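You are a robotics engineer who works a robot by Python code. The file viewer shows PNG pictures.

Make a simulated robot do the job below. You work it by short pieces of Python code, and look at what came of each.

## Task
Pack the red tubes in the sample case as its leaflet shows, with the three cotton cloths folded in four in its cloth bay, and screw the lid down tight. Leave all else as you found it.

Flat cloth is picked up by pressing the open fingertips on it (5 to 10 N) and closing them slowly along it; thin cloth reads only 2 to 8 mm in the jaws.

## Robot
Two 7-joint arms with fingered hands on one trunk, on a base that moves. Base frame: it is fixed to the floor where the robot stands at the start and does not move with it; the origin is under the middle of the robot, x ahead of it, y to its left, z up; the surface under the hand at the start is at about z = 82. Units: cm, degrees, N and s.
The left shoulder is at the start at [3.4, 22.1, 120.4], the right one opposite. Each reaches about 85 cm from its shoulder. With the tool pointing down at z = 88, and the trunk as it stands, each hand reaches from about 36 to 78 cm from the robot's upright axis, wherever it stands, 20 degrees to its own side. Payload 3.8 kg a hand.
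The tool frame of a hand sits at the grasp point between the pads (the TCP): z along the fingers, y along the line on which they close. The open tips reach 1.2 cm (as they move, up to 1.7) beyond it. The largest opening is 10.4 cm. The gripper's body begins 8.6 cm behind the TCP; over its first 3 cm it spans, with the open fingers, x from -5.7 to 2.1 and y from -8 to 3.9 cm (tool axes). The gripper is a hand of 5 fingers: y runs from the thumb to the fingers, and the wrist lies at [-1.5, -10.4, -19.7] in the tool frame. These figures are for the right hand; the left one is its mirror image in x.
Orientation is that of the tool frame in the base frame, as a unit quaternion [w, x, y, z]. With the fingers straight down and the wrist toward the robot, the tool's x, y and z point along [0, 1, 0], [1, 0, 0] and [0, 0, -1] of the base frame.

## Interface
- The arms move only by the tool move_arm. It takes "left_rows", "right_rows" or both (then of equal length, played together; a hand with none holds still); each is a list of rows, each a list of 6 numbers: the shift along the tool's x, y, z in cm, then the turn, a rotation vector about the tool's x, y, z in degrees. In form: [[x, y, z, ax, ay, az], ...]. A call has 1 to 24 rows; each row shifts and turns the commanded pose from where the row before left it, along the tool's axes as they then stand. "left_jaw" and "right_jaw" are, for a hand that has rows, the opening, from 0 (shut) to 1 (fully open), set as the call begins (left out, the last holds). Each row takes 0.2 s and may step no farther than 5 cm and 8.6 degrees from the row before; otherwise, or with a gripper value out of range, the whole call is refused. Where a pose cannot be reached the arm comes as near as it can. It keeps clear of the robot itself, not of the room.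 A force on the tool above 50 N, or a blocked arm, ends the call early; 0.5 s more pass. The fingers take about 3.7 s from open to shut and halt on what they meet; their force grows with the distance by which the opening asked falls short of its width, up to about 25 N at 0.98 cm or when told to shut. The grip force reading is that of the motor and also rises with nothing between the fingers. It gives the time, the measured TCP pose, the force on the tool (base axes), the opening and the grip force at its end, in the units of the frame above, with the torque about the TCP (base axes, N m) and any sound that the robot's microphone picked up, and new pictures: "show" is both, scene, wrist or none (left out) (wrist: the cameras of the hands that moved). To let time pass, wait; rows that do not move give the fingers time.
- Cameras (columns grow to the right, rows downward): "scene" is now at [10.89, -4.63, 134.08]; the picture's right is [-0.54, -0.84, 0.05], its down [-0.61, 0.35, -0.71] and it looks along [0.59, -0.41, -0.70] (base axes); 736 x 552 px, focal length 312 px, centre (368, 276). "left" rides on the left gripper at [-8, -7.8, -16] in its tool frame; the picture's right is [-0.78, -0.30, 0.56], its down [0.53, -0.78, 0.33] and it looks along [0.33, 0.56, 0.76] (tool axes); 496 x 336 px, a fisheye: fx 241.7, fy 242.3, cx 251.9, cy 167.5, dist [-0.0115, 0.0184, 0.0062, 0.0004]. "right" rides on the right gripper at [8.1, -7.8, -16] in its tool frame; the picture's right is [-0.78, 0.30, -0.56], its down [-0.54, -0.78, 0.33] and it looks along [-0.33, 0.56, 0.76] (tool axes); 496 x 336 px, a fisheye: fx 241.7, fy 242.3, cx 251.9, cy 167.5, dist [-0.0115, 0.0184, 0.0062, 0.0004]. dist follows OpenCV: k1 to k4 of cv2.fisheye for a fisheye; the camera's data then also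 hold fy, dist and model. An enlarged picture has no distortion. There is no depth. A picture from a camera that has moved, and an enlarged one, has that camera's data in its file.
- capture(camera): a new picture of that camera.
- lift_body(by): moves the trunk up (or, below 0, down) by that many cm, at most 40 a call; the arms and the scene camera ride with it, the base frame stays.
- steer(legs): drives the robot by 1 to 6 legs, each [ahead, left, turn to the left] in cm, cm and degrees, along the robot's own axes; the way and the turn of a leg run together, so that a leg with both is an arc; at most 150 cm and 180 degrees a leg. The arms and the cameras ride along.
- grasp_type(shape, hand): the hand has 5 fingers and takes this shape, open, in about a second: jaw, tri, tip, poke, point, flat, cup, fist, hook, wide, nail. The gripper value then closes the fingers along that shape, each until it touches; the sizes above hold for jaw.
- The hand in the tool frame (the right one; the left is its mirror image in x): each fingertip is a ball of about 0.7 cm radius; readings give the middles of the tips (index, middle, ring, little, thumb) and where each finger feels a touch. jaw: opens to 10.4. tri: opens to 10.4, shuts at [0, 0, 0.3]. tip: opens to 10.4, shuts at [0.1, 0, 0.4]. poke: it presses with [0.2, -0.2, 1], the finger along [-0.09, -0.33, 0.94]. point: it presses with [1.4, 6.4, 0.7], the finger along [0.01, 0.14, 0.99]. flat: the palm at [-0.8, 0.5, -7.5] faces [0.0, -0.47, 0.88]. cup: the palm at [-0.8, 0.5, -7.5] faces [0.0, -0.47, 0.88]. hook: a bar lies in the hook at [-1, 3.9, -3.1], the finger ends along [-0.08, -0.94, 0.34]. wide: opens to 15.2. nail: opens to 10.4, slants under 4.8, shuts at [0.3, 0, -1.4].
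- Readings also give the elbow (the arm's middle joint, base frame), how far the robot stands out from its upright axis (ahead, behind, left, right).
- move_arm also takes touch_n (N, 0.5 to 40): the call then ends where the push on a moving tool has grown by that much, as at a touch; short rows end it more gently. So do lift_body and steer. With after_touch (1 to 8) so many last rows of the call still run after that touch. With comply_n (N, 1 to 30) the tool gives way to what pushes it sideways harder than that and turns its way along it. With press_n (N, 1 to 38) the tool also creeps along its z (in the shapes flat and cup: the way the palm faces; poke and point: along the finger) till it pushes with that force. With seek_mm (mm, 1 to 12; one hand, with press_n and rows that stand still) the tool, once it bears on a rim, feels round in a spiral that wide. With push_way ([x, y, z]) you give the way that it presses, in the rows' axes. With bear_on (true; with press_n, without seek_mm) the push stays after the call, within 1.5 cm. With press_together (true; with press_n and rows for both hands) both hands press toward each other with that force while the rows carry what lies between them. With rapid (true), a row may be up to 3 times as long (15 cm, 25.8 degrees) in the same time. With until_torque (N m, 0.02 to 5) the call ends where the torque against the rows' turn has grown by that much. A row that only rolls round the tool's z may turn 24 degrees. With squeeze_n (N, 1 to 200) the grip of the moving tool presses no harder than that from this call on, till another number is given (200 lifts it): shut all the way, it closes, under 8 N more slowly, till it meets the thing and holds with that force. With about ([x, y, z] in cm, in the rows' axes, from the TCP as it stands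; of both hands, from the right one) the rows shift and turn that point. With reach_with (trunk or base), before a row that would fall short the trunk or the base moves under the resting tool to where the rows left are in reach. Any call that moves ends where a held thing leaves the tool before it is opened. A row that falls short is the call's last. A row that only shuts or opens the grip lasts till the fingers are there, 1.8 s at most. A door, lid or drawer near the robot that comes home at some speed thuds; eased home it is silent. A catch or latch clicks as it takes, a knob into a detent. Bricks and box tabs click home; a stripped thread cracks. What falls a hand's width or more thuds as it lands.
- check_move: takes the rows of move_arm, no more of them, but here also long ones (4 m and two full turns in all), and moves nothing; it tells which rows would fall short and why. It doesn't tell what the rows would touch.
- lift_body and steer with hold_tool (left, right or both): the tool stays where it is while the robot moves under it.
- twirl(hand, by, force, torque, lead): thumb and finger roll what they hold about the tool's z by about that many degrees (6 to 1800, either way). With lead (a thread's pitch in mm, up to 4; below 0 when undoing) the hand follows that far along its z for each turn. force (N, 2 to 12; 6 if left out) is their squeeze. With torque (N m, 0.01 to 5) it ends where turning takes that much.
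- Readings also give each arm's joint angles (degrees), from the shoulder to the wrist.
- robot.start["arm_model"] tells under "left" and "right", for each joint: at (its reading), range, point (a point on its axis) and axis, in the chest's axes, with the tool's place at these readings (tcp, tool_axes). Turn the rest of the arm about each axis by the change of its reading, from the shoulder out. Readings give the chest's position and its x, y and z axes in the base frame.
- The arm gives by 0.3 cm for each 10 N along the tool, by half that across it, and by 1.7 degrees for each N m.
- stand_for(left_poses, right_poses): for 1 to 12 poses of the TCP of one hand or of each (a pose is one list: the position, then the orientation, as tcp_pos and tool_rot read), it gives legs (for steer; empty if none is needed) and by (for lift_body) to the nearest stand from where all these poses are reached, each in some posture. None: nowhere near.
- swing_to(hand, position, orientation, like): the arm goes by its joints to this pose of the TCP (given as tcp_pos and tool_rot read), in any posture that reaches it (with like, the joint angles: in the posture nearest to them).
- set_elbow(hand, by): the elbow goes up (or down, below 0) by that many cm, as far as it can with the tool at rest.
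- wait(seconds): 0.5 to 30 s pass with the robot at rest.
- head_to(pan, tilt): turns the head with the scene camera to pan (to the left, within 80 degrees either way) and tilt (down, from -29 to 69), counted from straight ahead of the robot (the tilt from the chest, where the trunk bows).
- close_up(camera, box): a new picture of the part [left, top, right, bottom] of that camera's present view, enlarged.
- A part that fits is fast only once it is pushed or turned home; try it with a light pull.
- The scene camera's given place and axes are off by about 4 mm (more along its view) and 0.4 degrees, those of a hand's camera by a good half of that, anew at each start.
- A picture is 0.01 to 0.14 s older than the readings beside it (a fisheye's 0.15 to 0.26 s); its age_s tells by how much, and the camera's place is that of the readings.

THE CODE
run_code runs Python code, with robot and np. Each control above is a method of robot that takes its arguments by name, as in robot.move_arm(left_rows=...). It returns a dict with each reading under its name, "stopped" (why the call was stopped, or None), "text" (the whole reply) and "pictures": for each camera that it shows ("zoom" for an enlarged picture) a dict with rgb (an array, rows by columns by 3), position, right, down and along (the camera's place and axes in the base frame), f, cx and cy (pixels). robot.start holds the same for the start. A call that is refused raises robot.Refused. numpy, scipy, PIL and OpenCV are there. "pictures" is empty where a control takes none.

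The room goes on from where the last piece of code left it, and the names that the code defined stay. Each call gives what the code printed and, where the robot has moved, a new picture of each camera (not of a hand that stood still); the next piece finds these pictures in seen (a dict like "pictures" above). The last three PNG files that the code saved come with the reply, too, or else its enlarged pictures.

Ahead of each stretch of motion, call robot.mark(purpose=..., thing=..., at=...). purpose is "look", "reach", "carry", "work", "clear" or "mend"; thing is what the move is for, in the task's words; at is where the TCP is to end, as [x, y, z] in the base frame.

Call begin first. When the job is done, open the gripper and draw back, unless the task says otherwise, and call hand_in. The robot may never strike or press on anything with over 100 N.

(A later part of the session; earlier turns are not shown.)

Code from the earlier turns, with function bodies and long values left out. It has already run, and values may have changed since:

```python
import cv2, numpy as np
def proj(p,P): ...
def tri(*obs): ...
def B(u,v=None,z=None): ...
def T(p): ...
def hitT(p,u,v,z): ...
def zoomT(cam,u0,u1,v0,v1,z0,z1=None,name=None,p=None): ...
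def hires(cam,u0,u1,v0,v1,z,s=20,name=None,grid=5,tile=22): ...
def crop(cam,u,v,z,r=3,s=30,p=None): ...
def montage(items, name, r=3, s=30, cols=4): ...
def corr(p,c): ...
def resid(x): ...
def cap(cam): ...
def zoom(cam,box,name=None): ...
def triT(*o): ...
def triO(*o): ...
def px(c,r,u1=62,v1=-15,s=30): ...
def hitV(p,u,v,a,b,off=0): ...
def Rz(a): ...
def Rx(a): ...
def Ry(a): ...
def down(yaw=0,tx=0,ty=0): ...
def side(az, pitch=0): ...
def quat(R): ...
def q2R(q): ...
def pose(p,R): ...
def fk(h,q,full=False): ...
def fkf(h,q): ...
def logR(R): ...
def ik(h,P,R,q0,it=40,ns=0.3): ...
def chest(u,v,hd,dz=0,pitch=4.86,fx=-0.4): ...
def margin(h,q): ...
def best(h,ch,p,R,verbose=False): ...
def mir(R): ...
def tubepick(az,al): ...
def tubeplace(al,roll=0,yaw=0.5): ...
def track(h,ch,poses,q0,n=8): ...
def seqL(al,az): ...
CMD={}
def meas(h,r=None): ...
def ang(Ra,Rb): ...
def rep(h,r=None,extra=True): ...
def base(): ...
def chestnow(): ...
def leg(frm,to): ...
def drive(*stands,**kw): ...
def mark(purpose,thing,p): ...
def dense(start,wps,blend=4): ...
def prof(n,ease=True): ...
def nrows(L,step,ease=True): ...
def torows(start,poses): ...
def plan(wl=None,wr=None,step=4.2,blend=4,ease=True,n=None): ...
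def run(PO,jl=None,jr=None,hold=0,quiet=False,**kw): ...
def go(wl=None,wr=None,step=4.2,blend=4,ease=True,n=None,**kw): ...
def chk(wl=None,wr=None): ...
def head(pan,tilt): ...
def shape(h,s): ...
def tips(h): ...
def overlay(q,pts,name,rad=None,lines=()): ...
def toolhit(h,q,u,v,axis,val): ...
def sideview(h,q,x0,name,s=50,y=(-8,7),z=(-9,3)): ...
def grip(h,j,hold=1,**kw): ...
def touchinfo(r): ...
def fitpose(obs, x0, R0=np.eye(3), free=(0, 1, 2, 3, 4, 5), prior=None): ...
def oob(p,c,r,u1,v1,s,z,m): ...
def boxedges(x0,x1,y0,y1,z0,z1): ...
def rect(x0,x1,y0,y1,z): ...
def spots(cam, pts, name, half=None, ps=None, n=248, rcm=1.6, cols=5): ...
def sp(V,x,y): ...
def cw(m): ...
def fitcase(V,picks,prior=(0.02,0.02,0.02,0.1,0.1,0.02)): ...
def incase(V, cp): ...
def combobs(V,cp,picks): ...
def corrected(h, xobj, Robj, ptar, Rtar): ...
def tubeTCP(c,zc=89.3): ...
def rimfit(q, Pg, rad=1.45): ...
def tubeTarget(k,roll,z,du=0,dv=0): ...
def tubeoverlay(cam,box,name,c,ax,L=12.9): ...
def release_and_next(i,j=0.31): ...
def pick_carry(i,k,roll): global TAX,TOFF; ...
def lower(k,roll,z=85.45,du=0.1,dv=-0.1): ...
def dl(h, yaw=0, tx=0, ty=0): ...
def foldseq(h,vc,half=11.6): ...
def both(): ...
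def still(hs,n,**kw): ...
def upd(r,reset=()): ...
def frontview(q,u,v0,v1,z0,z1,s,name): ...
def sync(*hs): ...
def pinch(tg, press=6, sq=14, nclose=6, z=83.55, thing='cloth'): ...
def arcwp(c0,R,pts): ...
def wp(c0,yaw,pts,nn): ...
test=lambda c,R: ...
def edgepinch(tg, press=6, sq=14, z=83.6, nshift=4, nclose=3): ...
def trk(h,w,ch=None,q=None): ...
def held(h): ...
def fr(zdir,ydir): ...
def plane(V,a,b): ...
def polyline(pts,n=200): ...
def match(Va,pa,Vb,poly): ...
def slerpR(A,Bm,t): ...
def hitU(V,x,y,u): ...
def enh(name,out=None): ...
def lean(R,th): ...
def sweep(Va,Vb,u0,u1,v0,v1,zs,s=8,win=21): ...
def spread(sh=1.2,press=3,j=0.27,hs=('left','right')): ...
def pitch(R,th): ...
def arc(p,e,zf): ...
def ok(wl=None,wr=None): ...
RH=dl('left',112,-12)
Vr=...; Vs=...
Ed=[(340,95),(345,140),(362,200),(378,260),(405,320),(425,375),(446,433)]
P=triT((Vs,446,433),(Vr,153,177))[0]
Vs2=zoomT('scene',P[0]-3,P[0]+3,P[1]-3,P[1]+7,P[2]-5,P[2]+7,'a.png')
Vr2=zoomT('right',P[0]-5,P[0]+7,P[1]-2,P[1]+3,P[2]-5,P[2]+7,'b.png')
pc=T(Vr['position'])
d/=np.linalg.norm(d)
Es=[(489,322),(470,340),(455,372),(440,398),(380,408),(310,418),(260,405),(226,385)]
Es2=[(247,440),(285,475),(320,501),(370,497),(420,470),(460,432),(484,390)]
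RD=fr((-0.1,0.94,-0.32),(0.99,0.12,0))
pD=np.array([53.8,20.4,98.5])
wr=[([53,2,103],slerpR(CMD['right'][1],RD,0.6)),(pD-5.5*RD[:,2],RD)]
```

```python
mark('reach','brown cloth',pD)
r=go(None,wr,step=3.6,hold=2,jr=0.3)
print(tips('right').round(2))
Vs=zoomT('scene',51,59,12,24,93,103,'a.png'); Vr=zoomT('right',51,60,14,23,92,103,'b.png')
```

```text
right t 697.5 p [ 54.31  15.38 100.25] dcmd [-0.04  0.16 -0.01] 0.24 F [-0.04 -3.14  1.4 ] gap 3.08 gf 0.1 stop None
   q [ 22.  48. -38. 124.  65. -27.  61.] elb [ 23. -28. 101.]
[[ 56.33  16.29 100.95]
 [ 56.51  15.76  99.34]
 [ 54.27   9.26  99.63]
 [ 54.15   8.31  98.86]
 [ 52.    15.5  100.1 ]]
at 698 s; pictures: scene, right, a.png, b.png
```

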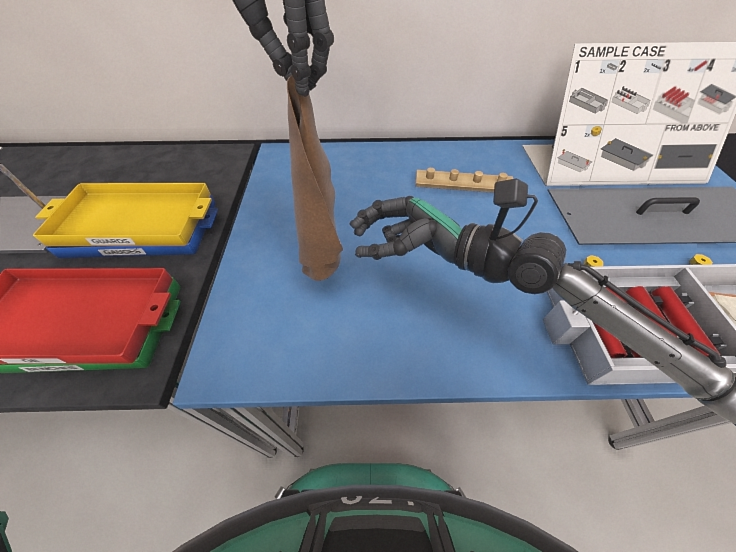

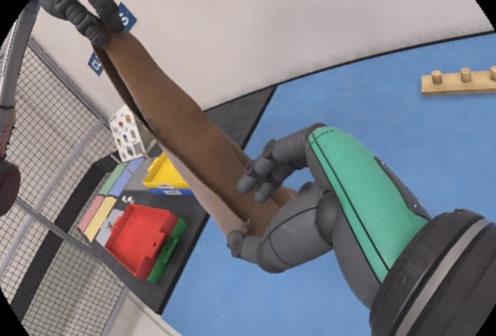

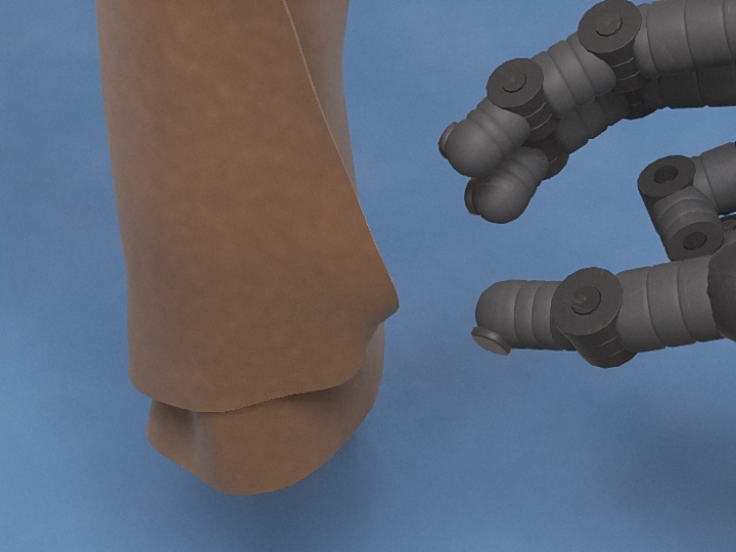

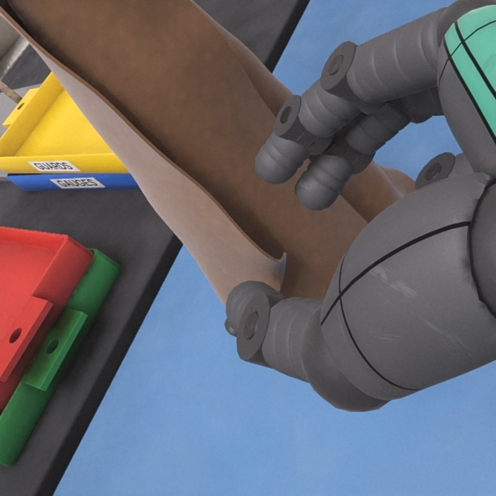

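```python
Es=[(285,0),(310,70),(325,130),(350,195),(375,250),(397,295),(397,310)]
for q in [(130,125),(170,165),(215,210),(245,240),(270,259),(285,254)]: print(q,match(Vr,q,Vs,Es))
print(triT((Vs,478,148),(Vr,275,165)),triT((Vs,500,197),(Vr,316,190)))
```

```text
(130, 125) (array([ 55.6,  19.4, 104.4]), np.float64(0.0))
(170, 165) (array([ 55.3,  19.2, 102.5]), np.float64(0.0))
(215, 210) (array([ 54.9,  18.6, 100.4]), np.float64(0.01))
(245, 240) (array([54.6, 18.1, 99. ]), np.float64(0.0))
(270, 259) (array([54.6, 17.9, 97.8]), np.float64(0.0))
(285, 254) (array([55.1, 18. , 97.2]), np.float64(0.01))
(array([ 56.2 ,  15.83, 101.26]), array([0.04, 0.04])) (array([56.34, 15.36, 99.59]), array([0., 0.]))
at 698 s; pictures: none, as the robot has not moved
```

```python
pD=np.array([53.75,20.2,98.5])
r=go(None,[(pD,RD)],step=1.6,quiet=True)
PO={'right':[(pD+RD[:,1]*0.8*min(1,(k+1)/4),RD) for k in range(7)]}
r=run(PO,jr=0,squeeze_n=12)
print(held('right'),held('left'))
Vs=zoomT('scene',51,59,14,26,92,103,'a.png'); Vr=zoomT('right',51,60,16,24,92,103,'b.png')
```

```text
right t 700.9 p [54.5  20.38 98.46] dcmd [-0.05  0.09 -0.04] 0.13 F [ 0.78 -3.57  2.  ] gap 0.0 gf 12.0 stop None
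   q [ 22.  36. -41. 120.  53. -30.  65.] elb [ 24. -24.  97.]
1.35 0.97
at 702 s; pictures: scene, right, a.png, b.png
```

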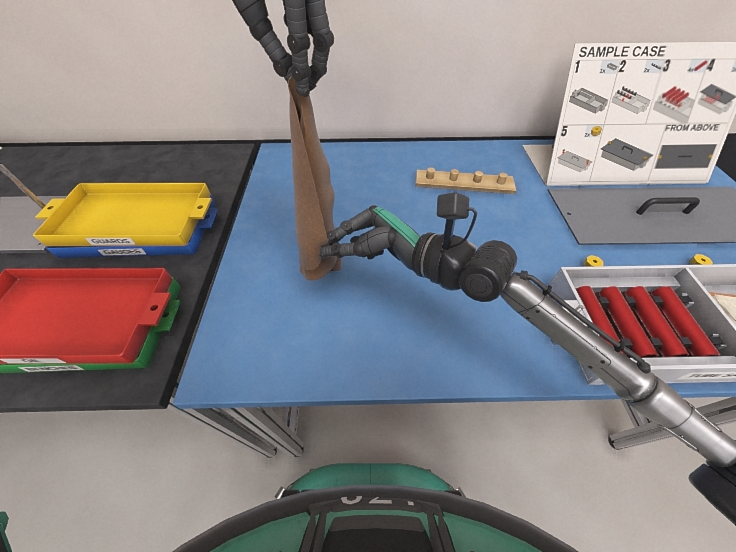

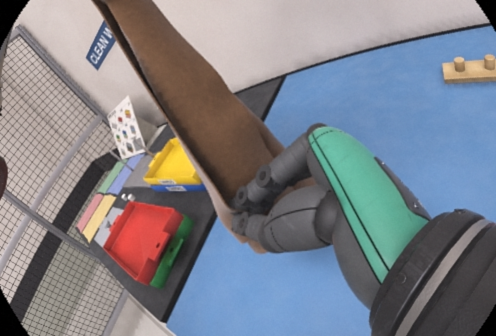

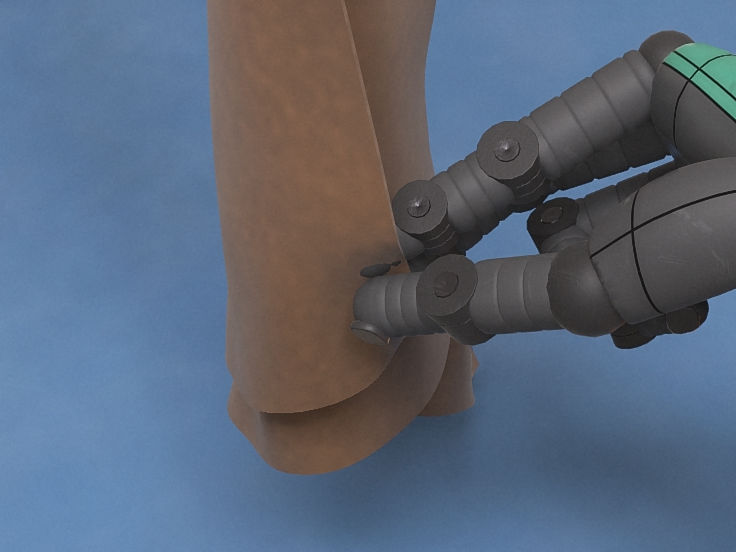

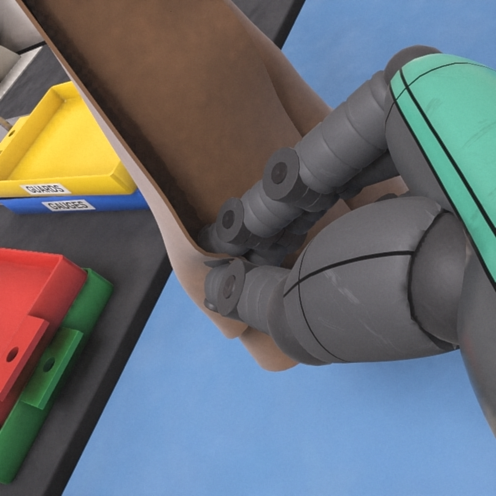

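```python
RL2=dl('left',8,-10,1); RR2=dl('right',8,-10,1)
pl0=CMD['left'][0].copy(); pr0=CMD['right'][0].copy(); pl1=np.array([67.5,24.6,112]); d1=np.array([0,-21.2,0]); d0=pr0-pl0; wl=[];wr=[]
for t in (0.2,0.4,0.6,0.8,1):
    p_=pl0+(pl1-pl0)*np.array([t,t,t**1.6]); d=(1-t)*d0/np.linalg.norm(d0)+t*d1/np.linalg.norm(d1); d/=np.linalg.norm(d)
    wl.append((p_,slerpR(RH,RL2,t))); wr.append((p_+d*(21.2 if t==1 else 20.7),slerpR(RD,RR2,t)))
trk('left',wl); trk('right',wr)
PO=plan(wl,wr,step=2.6); print(np.round([np.linalg.norm(a[0]-b[0]) for a,b in zip(PO['left'],PO['right'])],1))
print(ok(wl,wr))
```

```text
left [ 61.5  21.7 118. ] margin 21.5 err 0.0 elbow z 119.4 [ 89.  39. -56.  84. 117. -85. -42.]
left [ 63.   22.4 117. ] margin 31.8 err 0.0 elbow z 118.4 [ 86.  45. -54.  95. 104. -74. -21.]
left [ 64.5  23.2 115.6] margin 40.5 err 0.0 elbow z 118.4 [ 86.  50. -58. 103.  89. -68.   4.]
left [ 66.   23.9 114. ] margin 34.9 err 0.0 elbow z 118.8 [ 89.  50. -65. 109.  71. -69.  31.]
left [ 67.5  24.6 112. ] margin 33.7 err 0.0 elbow z 119.7 [ 94.  47. -73. 110.  57. -77.  56.]
right [56.3 16.1 98.8] margin 20.9 err 0.0 elbow z 97.6 [ 27.  42. -39. 123.  50. -42.  65.]
right [ 58.5  10.6 100.7] margin 19.6 err 0.0 elbow z 100.2 [ 35.  48. -37. 124.  53. -52.  62.]
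right [ 61.5   5.8 104.7] margin 19.7 err 0.0 elbow z 104.0 [ 50.  51. -40. 122.  56. -64.  58.]
right [ 64.7   3.8 109.1] margin 22.6 err 0.0 elbow z 108.4 [ 69.  49. -51. 116.  56. -75.  54.]
right [ 67.5   3.4 112. ] margin 28.7 err 0.0 elbow z 113.6 [ 87.  44. -66. 109.  54. -80.  52.]
[20.7 20.6 20.6 20.5 20.5 20.5 20.4 20.4 20.4 20.4 20.3 20.3 20.3 20.4 20.4 20.4 20.4 20.5 20.6 20.7 20.8 21.  21.1 21.2]
True
at 702 s; pictures: scene
```

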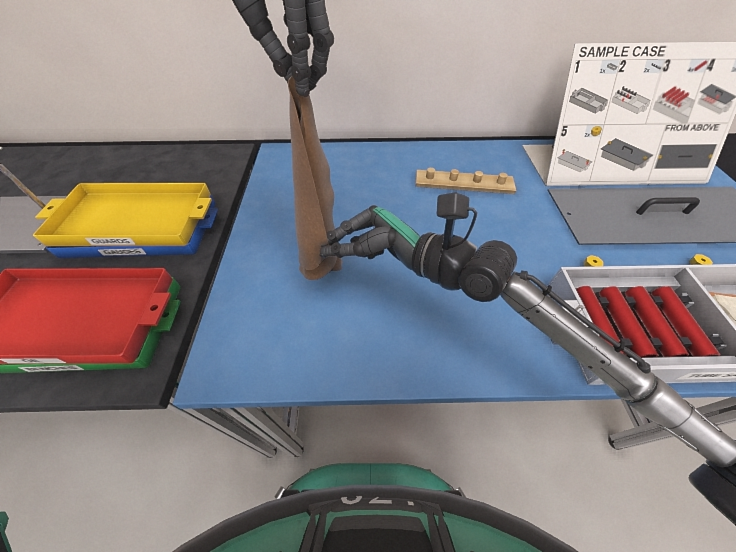

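```python
mark('work','brown cloth',wr[-1][0])
r=run(PO,hold=4); print(held('left'),held('right'))
Vs=zoomT('scene',62,72,-3,31,82,114,'a.png'); Vl=zoomT('left',63,72,-2,30,84,92,'b.png'); Vr=zoomT('right',63,72,-2,30,84,92,'c.png')
```

```text
left t 708.1 p [ 67.58  24.75 112.02] dcmd [0.08 0.15 0.02] 0.4 F [ 0.65 -0.28  0.4 ] gap 0.0 gf 12.6 stop None
   q [104.  49. -86. 110.  61. -70.  60.] elb [ 37.  56. 124.]
right t 708.1 p [ 67.48   3.59 111.94] dcmd [-0.02  0.19 -0.06] 0.28 F [-0.09 -0.04  0.3 ] gap 0.0 gf 11.7 stop None
   q [ 73.  37. -50. 109.  45. -88.  45.] elb [ 38. -24. 113.]
1.03 1.06
at 709 s; pictures: scene, right, left, a.png, b.png, c.png
```

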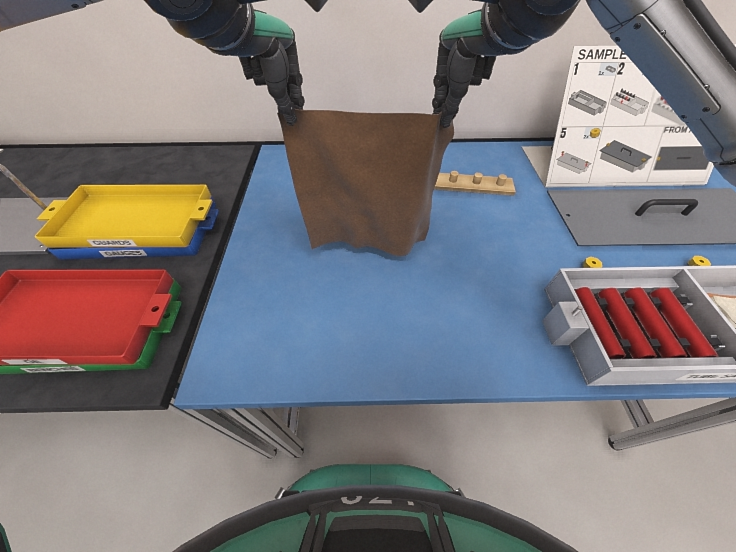

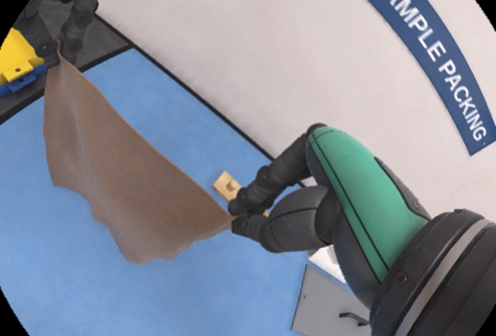

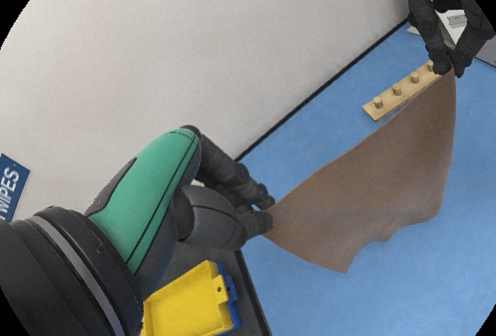

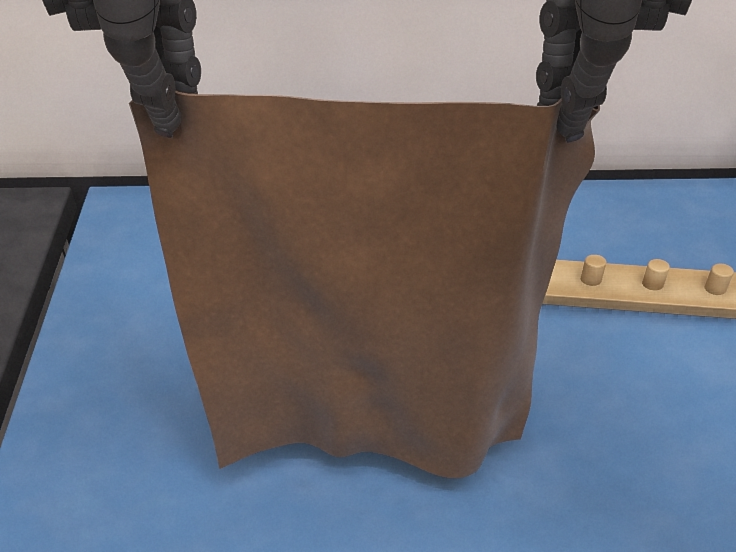

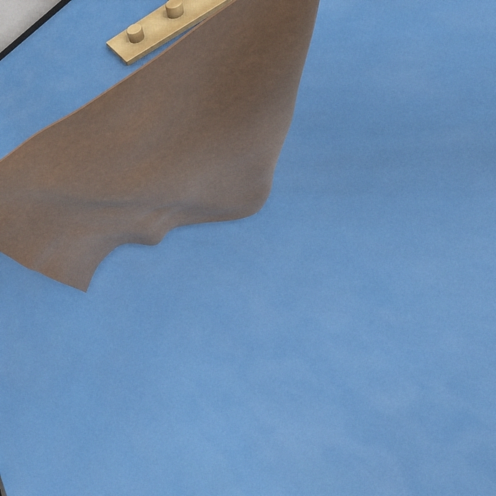

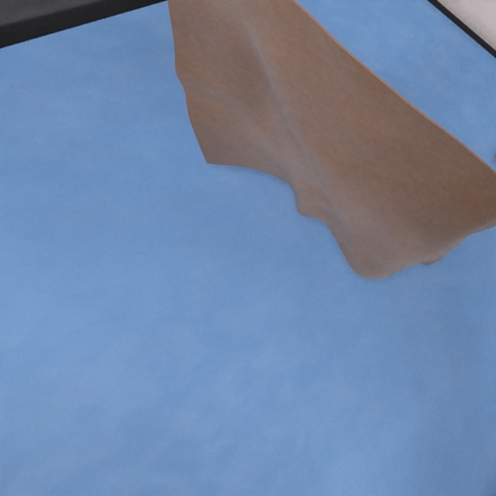

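```python
a=triT((Vs,220,467),(Vl,87,292),(Vr,207,162)); b=triT((Vs,521,438),(Vr,433,263)); c=triT((Vs,462,478),(Vr,370,278),(Vl,262,208))
print(a,b,c)
Vl0=zoom('left',[250,40,496,290]); Vr0=zoom('right',[30,30,260,290])
Vs2=zoomT('scene',64,72,-3,8,104,116,'a.png'); Vl2=zoomT('left',63,74,-2,8,106,116,'b.png'); Vr2=zoom('right',[170,160,290,280],'c.png')
print([hitU(Vs,*q,67.5).round(1) for q in [(130,101),(180,93),(350,101),(550,105),(598,107),(594,160)]])
```

```text
(array([66.24, 25.78, 84.75]), array([0.18, 0.29, 0.44])) (array([70.56,  1.25, 83.01]), array([0.03, 0.03])) (array([64.93,  6.7 , 84.52]), array([0.07, 0.39, 0.38]))
[array([ 67.5,  26.5, 112.1]), array([ 67.5,  23.8, 112.5]), array([ 67.5,  14.9, 112. ]), array([ 67.5,   4.3, 111.7]), array([ 67.5,   1.8, 111.6]), array([ 67.5,   1.3, 108.7])]
at 709 s; pictures: a.png, b.png, c.png
```

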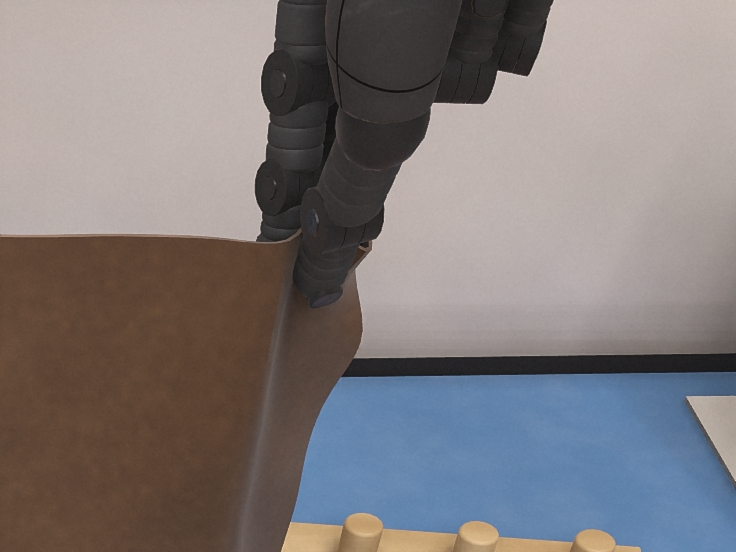

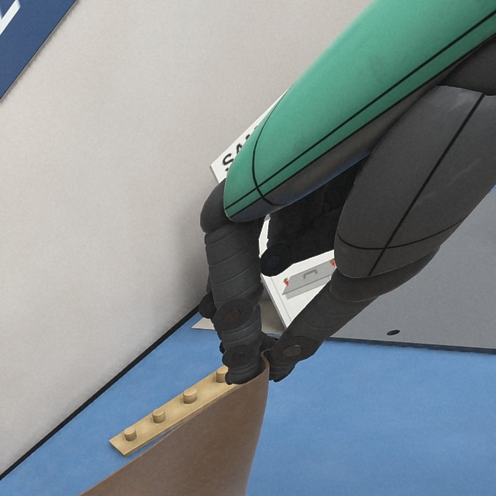

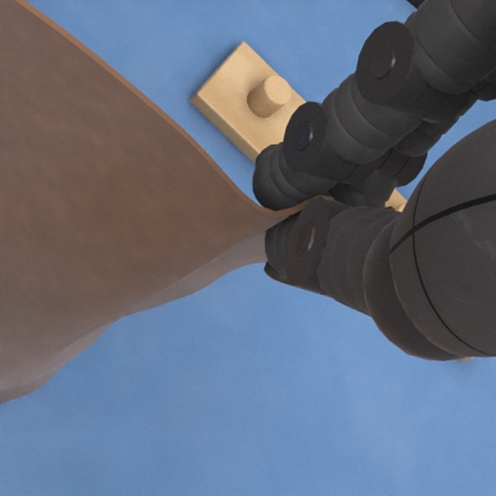

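```python
def tz(R,a): return R@Rz(a)
RR3=tz(dl('right',8,-10,1),38)
wl=[([67.5,24.5,111.2],RL2)]; wr=[([67.5,3.4,112.2],RR3)]
trk('right',wr+[([61,3.4,107],RR3),([51,3.4,96],tz(dl('right',8,-3,1),38)),([60,3.4,85],tz(dl('right',8,28,1),38))])
if ok(wl,wr):
    r=go(wl,wr,step=2.5,hold=4); print(held('left'),held('right'))
    Vs=zoomT('scene',62,72,-3,31,82,114,'a.png'); Vl=zoom('left',[250,40,496,290],'b.png'); Vr=zoom('right',[10,30,300,320],'c.png')
```

```text
right [ 67.5   3.4 112.2] margin 14.8 err 0.0 elbow z 114.3 [  98.   35.  -78.  104.   50. -100.   92.]
right [ 61.    3.4 107. ] margin 16.1 err 0.0 elbow z 123.5 [109.  41. -96. 120.  56. -95. 109.]
right [51.   3.4 96. ] margin 9.5 err 0.0 elbow z 122.0 [ 100.   42. -105.  135.   51.  -98.  124.]
right [60.   3.4 85. ] margin 14.4 err 0.0 elbow z 116.1 [  87.   24. -102.   84.   70.  -89.   88.]
left t 711.9 p [ 67.63  24.58 111.22] dcmd [0.13 0.08 0.02] 0.4 F [0.63 0.04 0.3 ] gap 0.0 gf 12.3 stop None
   q [104.  49. -86. 111.  60. -70.  60.] elb [ 37.  56. 124.]
right t 711.9 p [ 67.46   3.57 112.11] dcmd [-0.04  0.17 -0.09] 0.33 F [-0.2 -0.3  0.4] gap 0.0 gf 12.3 stop None
   q [  77.   26.  -54.  104.   30. -112.   78.] elb [ 41. -19. 114.]
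1.03 1.06
at 713 s; pictures: scene, right, left, a.png, b.png, c.png
```

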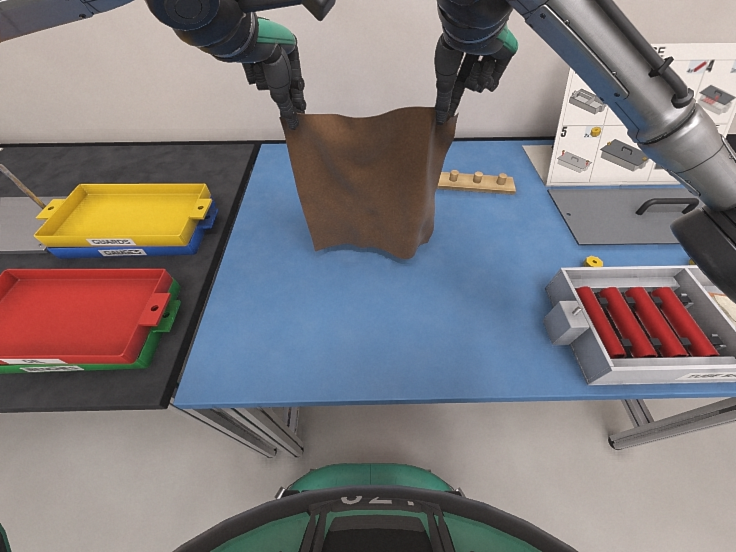

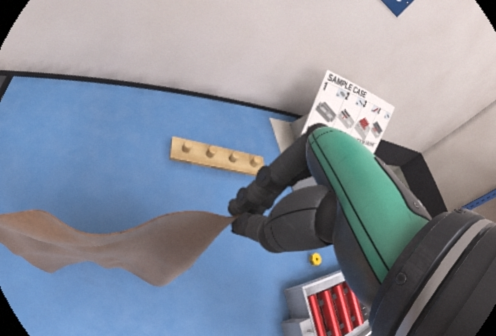

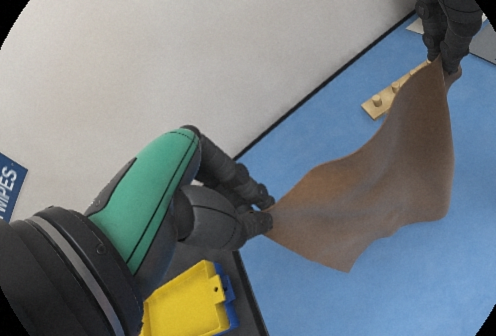

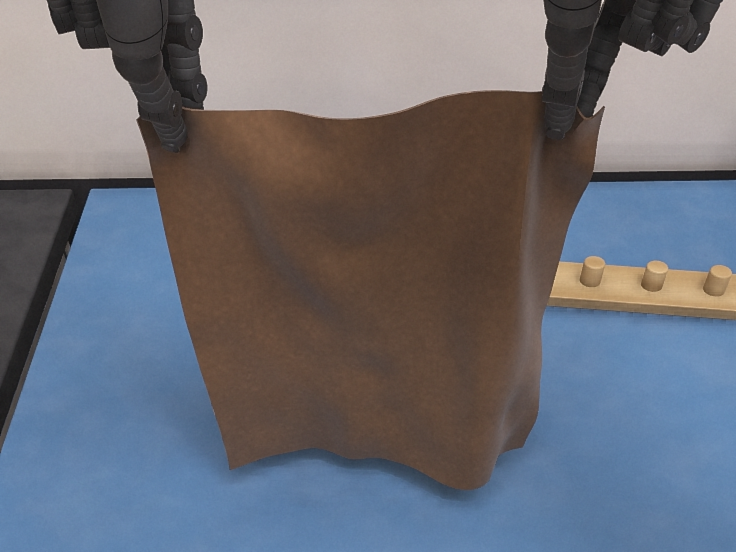

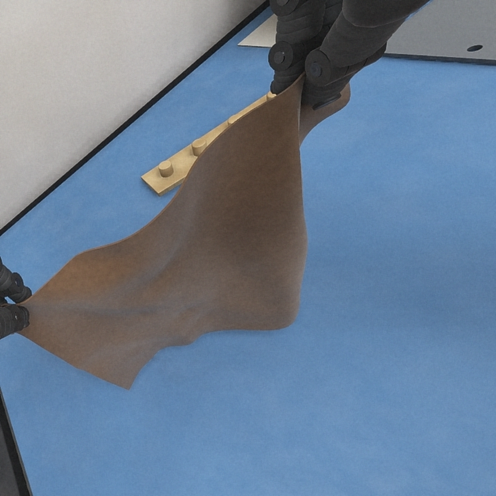

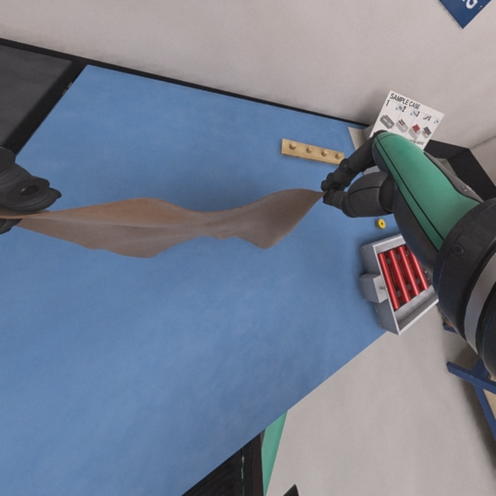

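```python
vl,vr=24.9,2.95; zt=109.1; dz=0.8
RLa,RLb=dl('left',8,-6,1),dl('left',10,2,1)
RRa,RRb=tz(dl('right',8,-6,1),26),tz(dl('right',10,2,1),26)
pts=[(70.5,zt+1.8,RL2,tz(RR2,30)),(69,zt,RL2,tz(RR2,28)),(62.5,zt-3.2,RLa,RRa),(52.5,zt-13.8,RLb,RRb)]
wl=[([u,vl,z],a) for u,z,a,b in pts]; wr=[([u,vr,z+dz*(1 if u>55 else 0.6)],b) for u,z,a,b in pts]
trk('left',wl); trk('right',wr)
mark('work','brown cloth',wr[-1][0])
if ok(wl,wr):
    go(wl=wl,wr=wr,step=1.8,blend=2,hold=1); print(held('left'),held('right'))
    hires('scene',48,76,-6,34,82.2,20,'a.png',grid=2)
    Vl=zoomT('left',58,72,-2,30,82,83,'b.png'); Vr=zoomT('right',58,72,-2,30,82,83,'c.png')
```

```text
left [ 70.5  24.9 110.9] margin 34.2 err 0.0 elbow z 122.1 [ 98.  45. -81. 104.  58. -71.  55.]
left [ 69.   24.9 109.1] margin 35.9 err 0.0 elbow z 120.7 [ 94.  47. -79. 108.  55. -72.  57.]
left [ 62.5  24.9 105.9] margin 23.3 err 0.0 elbow z 119.7 [ 91.  53. -79. 121.  55. -76.  63.]
left [52.5 24.9 95.3] margin 8.6 err 0.0 elbow z 115.9 [ 79.  59. -85. 135.  46. -76.  71.]
right [ 70.5   3.  111.7] margin 6.4 err 0.0 elbow z 115.7 [100.  36. -81.  99.  51. -90.  83.]
right [ 69.    3.  109.9] margin 25.6 err 0.0 elbow z 123.4 [103.  39. -88. 104.  54. -86.  87.]
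right [ 62.5   3.  106.7] margin 26.2 err 0.0 elbow z 124.1 [104.  44. -92. 117.  56. -89.  92.]
right [52.5  3.  95.8] margin 11.4 err 0.0 elbow z 119.8 [ 94.  48. -99. 133.  50. -91. 102.]
left t 717.0 p [52.58 24.95 95.25] dcmd [ 0.08  0.05 -0.05] 0.44 F [ 0.84 -0.2   0.9 ] gap 0.0 gf 12.2 stop None
   q [ 91.  59. -97. 135.  48. -71.  75.] elb [ 33.  60. 119.]
right t 717.0 p [52.43  3.12 95.8 ] dcmd [-0.07  0.17  0.02] 0.26 F [-0.15 -0.71 -0.3 ] gap 0.0 gf 11.6 stop None
   q [  55.   43.  -61.  133.   32. -107.   83.] elb [ 34. -26. 107.]
1.03 1.06
at 719 s; pictures: scene, right, left, a.png, b.png, c.png
```

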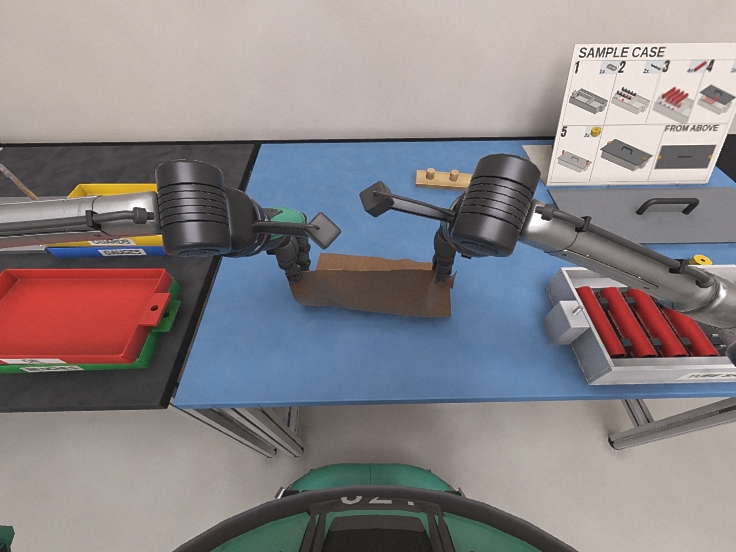

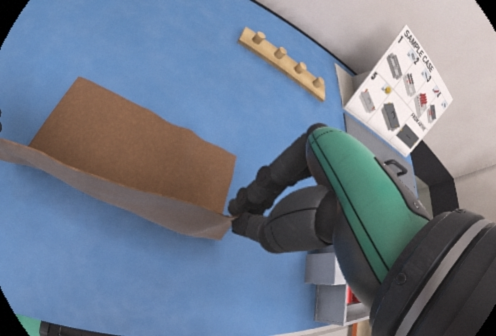

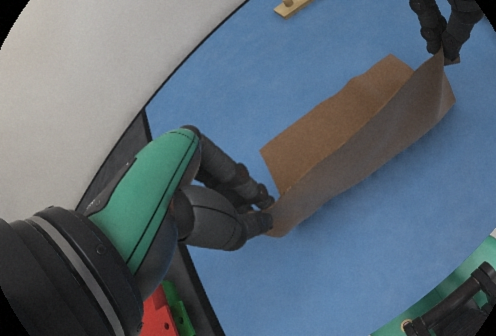

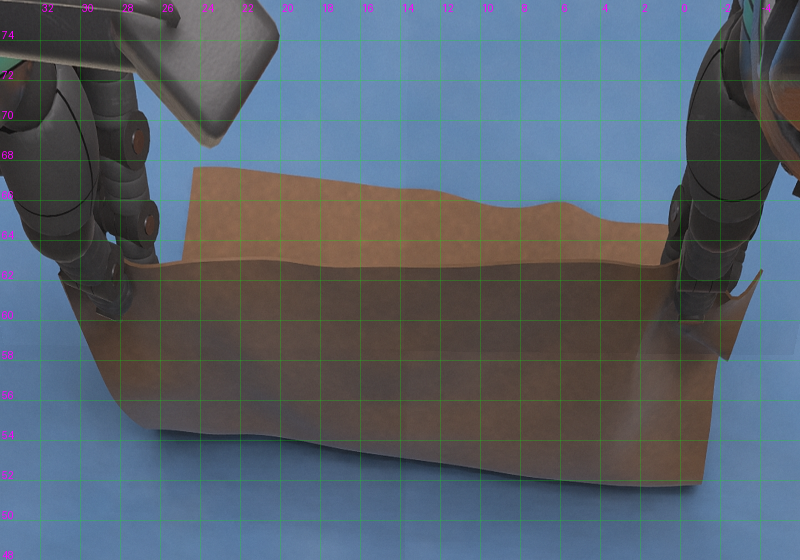

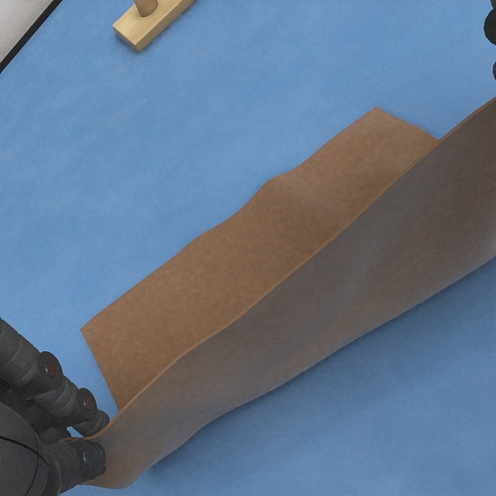

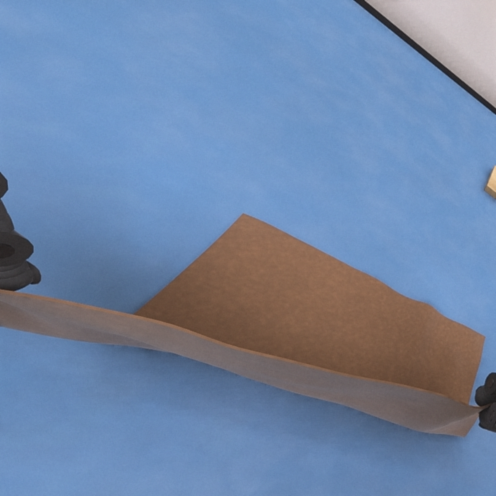

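```python
BL=hitT(Vl,81,330,82.15); BR=hitT(Vl,377,107,82.15); print(BL.round(1),BR.round(1),hitT(Vr,244,213,82.15).round(1),hitT(Vr,484,337,82.15).round(1),np.linalg.norm(BL-BR))
print('left side',hitT(Vr,137,313,82.15).round(1),'right side',hitT(Vr,468,400,82.15).round(1))
Vs=zoomT('scene',48,56,20,30,90,99,'a.png'); Vs2=zoomT('scene',48,56,-3,7,90,99,'b.png'); Vl2=zoomT('left',48,58,-3,8,90,100,'c.png')
print(tips('left').round(1),tips('right').round(1))
```

```text
[67.3 24.4 82.2] [64.  -2.1 82.2] [68.  24.5 82.2] [64.6 -2.  82.2] 26.74081489265255
left side [56.3 26.2 82.2] right side [55.8 -1.1 82.2]
[[ 52.6  24.   94.8]
 [ 52.9  25.8  94.8]
 [ 52.7  27.6 101.6]
 [ 53.   28.8 102.3]
 [ 51.7  25.   94.8]] [[ 52.7   4.   95.4]
 [ 52.2   2.4  95.4]
 [ 51.5   0.8 102.4]
 [ 51.1  -0.3 102.9]
 [ 51.4   3.4  95.5]]
at 723 s; pictures: a.png, b.png, c.png
```

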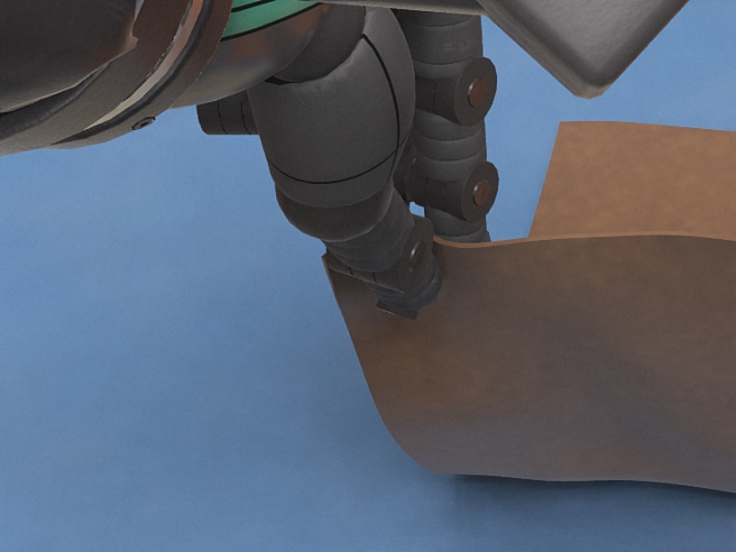

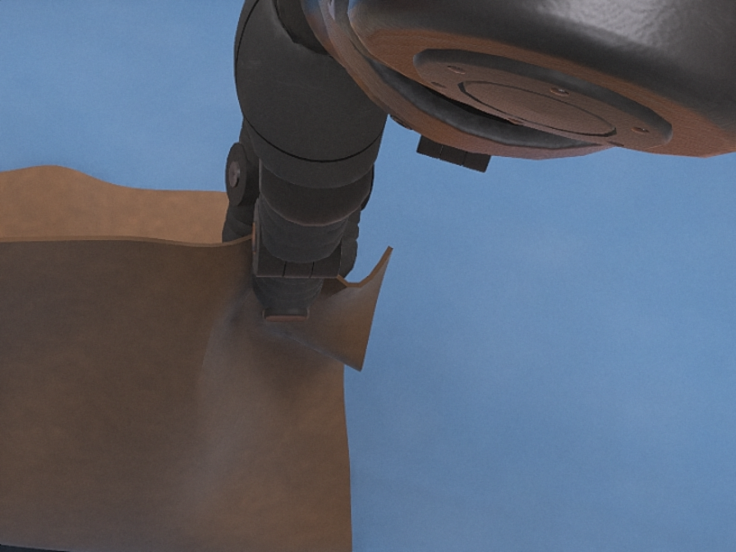

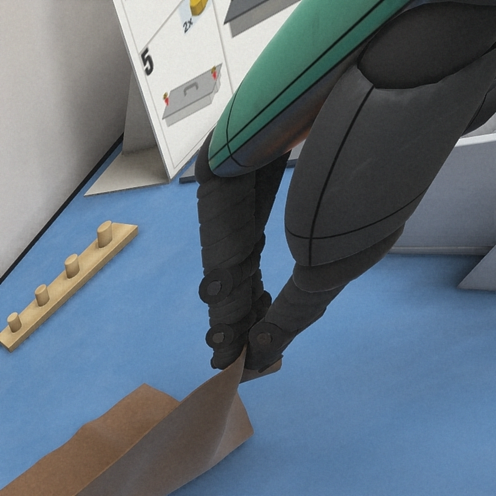

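```python
BL=np.array([67.7,24.45,82.15]); BR=np.array([64.3,-2.05,82.15])
t_=(BL-BR)/np.linalg.norm(BL-BR); n_=np.array([t_[1],-t_[0],0])
el=BL-t_*2.1-n_*3.5; er=BR+t_*2.7-n_*3.5; print(el.round(1),er.round(1),np.linalg.norm(el-er))
RLc=dl('left',14,15,1); RLd=dl('left',15,28,1); RRc=tz(dl('right',5,15,1),24); RRd=tz(dl('right',2,28,1),24)
pl,pr=CMD['left'][0].copy(),CMD['right'][0].copy()
wl=list(zip(arc(pl,el,84.3),(RLc,RLd,RLd))); wr=list(zip(arc(pr,er,84.3),(RRc,RRd,RRd)))
trk('left',wl); trk('right',wr)
mark('work','brown cloth',wr[-1][0])
if ok(wl,wr):
    go(wl=wl,wr=wr,step=1.5,hold=2); print(held('left'),held('right'))
    hires('scene',48,72,-6,30,82.2,22,'a.png',grid=2)
    Vl=zoom('left',[200,0,496,300],'b.png'); Vr=zoom('right',[0,40,300,320],'c.png')
```

```text
[64.  22.8 82.2] [61.2  1.1 82.2] 21.917222909576513
left [57.7 24.  93.6] margin 11.1 err 0.0 elbow z 116.5 [ 84.  48. -86. 113.  64. -75.  55.]
left [62.2 23.1 88.7] margin 33.7 err 0.0 elbow z 114.2 [ 81.  33. -86.  86.  73. -78.  40.]
left [64.  22.8 84.3] margin 37.6 err 0.0 elbow z 111.8 [ 76.  29. -85.  77.  70. -74.  36.]
right [56.4  2.1 94.1] margin 9.3 err 0.0 elbow z 108.2 [ 85.  43. -87. 115.  59. -94.  88.]
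right [59.9  1.4 88.9] margin 22.2 err 0.0 elbow z 116.8 [ 88.  34. -96.  92.  71. -88.  78.]
right [61.2  1.1 84.3] margin 27.5 err 0.0 elbow z 114.4 [ 82.  31. -96.  85.  67. -84.  76.]
left t 726.7 p [64.1  22.83 84.28] dcmd [ 0.14  0.01 -0.02] 0.52 F [ 1.43 -0.61  0.8 ] gap 0.0 gf 11.9 stop None
   q [ 84.  29. -98.  77.  79. -67.  38.] elb [ 42.  47. 115.]
right t 726.7 p [61.18  1.17 84.27] dcmd [ 0.01  0.1  -0.03] 0.31 F [ 0.11 -0.82 -0.4 ] gap 0.0 gf 11.5 stop None
   q [  58.   27.  -62.   85.   43. -100.   65.] elb [ 38. -19. 105.]
1.08 0.97
at 728 s; pictures: scene, right, left, a.png, b.png, c.png
```

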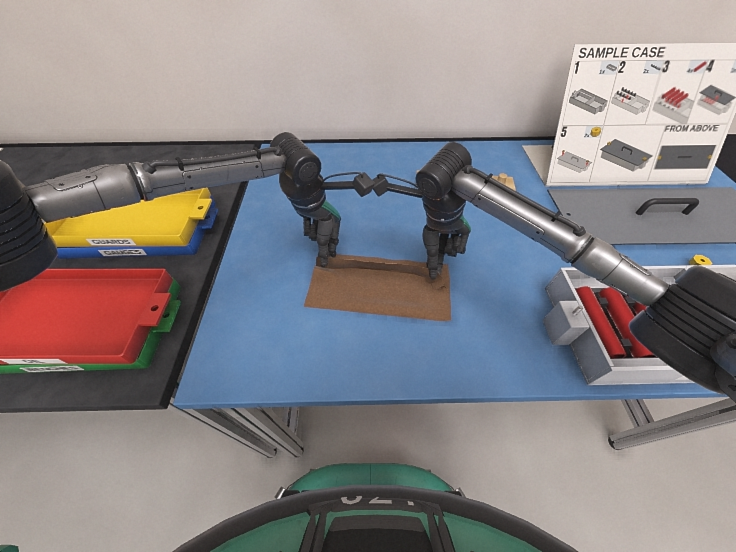

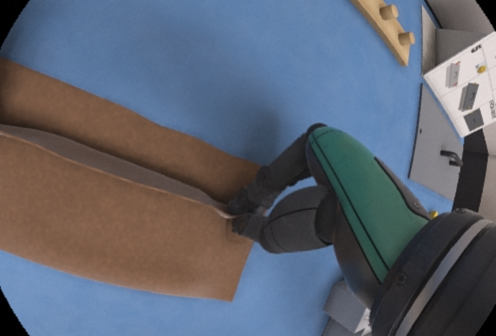

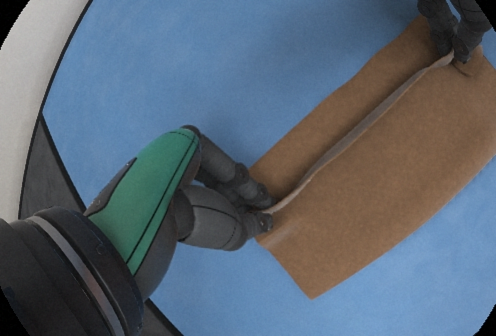

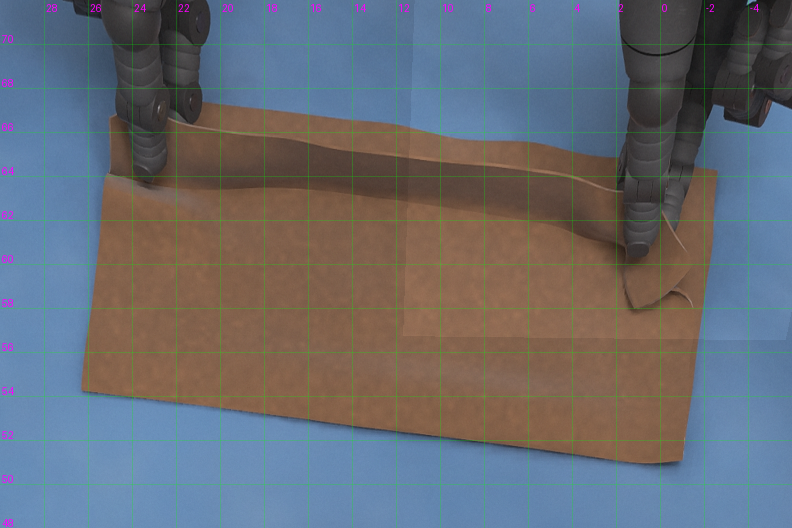

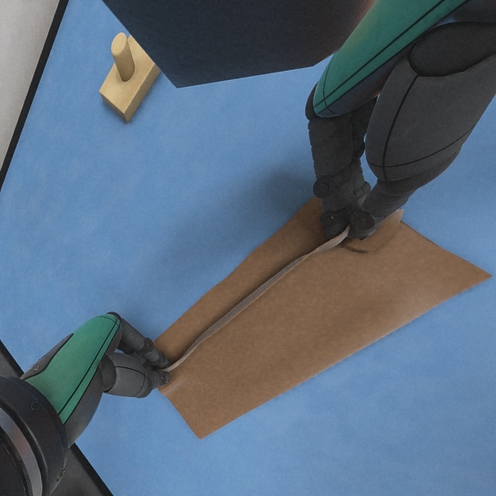

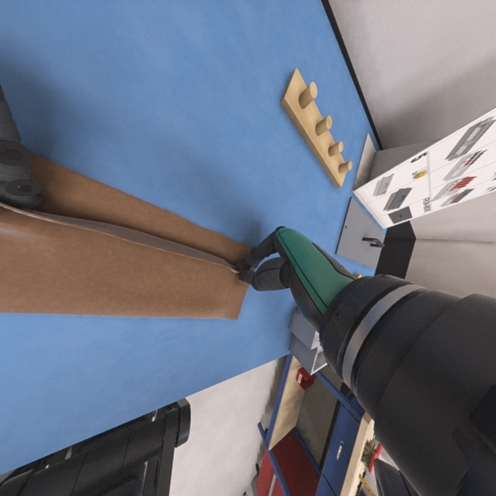

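```python
Vs=zoomT('scene',56,65,-4,5,82,86,'a.png'); Vl=zoomT('left',56,65,-4,5,82,86,'b.png'); Vr=zoom('right',[200,170,300,270],'c.png')
```

```text
at 732 s; pictures: a.png, b.png, c.png
```

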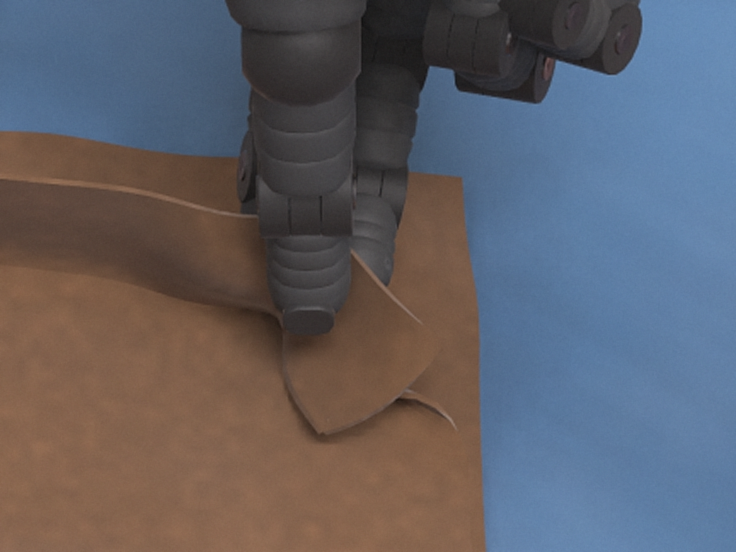

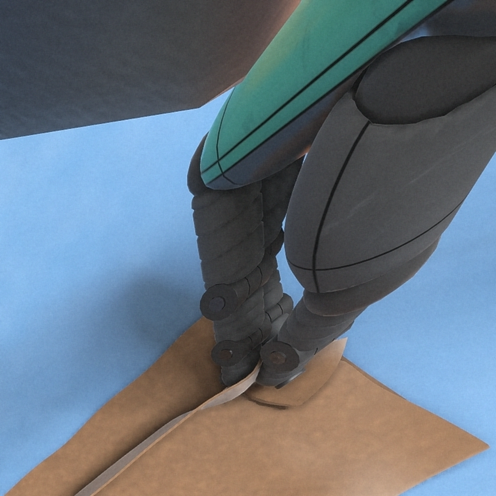

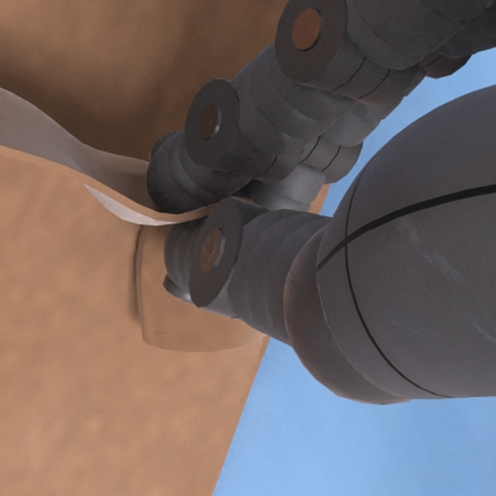

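```python
def camp(h,p,R): return np.array(p)+R@np.array([8.1 if h=='right' else -8,-7.8,-16])
pl,pr=CMD['left'][0].copy(),CMD['right'][0].copy()
print(camp('left',pl,RLd)-camp('right',pr,RRd))
RLe=dl('left',12,36,7); RRe=tz(dl('right',-3,36,7),2)
pl2=pl+n_*1.9+[0,0,0.2]; pr2=pr+n_*2.3+[0,0,0.2]
print(camp('left',pl2,RLe)-camp('right',pr2,RRe))
wl=[(pl+n_*1.0+[0,0,0.6],slerpR(RLd,RLe,.5)),(pl2,RLe)]; wr=[(pr+n_*1.2+[0,0,1.2],slerpR(RRd,RRe,.5)),(pr2,RRe)]
trk('left',wl); trk('right',wr)
if ok(wl,wr):
    go(wl=wl,wr=wr,step=1.5,hold=2); print(held('left'),held('right'))
    hires('scene',48,72,-6,30,82.2,22,'a.png',grid=2)
    Vs=zoomT('scene',57,67,-4,5,82,86,'b.png'); Vl=zoomT('left',57,67,-4,12,82,86,'c.png')
```

```text
[-2.4   3.67  1.82]
[0.48 9.04 0.13]
left [65.  22.7 84.9] margin 39.2 err 0.0 elbow z 112.4 [ 78.  26. -85.  70.  76. -76.  34.]
left [65.8 22.6 84.5] margin 36.4 err 0.0 elbow z 111.6 [ 76.  21. -82.  60.  78. -79.  30.]
right [62.4  0.9 85.5] margin 17.2 err 0.0 elbow z 106.4 [ 73.  33. -79.  82.  66. -86.  61.]
right [63.5  0.8 84.5] margin 30.4 err 0.0 elbow z 111.3 [ 74.  33. -81.  74.  76. -79.  48.]
left t 735.1 p [66.   22.56 84.5 ] dcmd [ 0.15 -0.01  0.  ] 0.22 F [ 0.8  -0.65  0.6 ] gap 0.0 gf 12.1 stop None
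   q [ 82.  21. -94.  60.  88. -73.  31.] elb [ 43.  44. 114.]
right t 735.1 p [63.43  0.91 84.51] dcmd [-0.03  0.13  0.01] 0.5 F [-0.02 -1.3  -0.6 ] gap 0.0 gf 11.3 stop None
   q [ 58.  27. -55.  74.  57. -91.  44.] elb [ 38. -19. 106.]
1.08 0.97
at 736 s; pictures: scene, right, left, a.png, b.png, c.png
```

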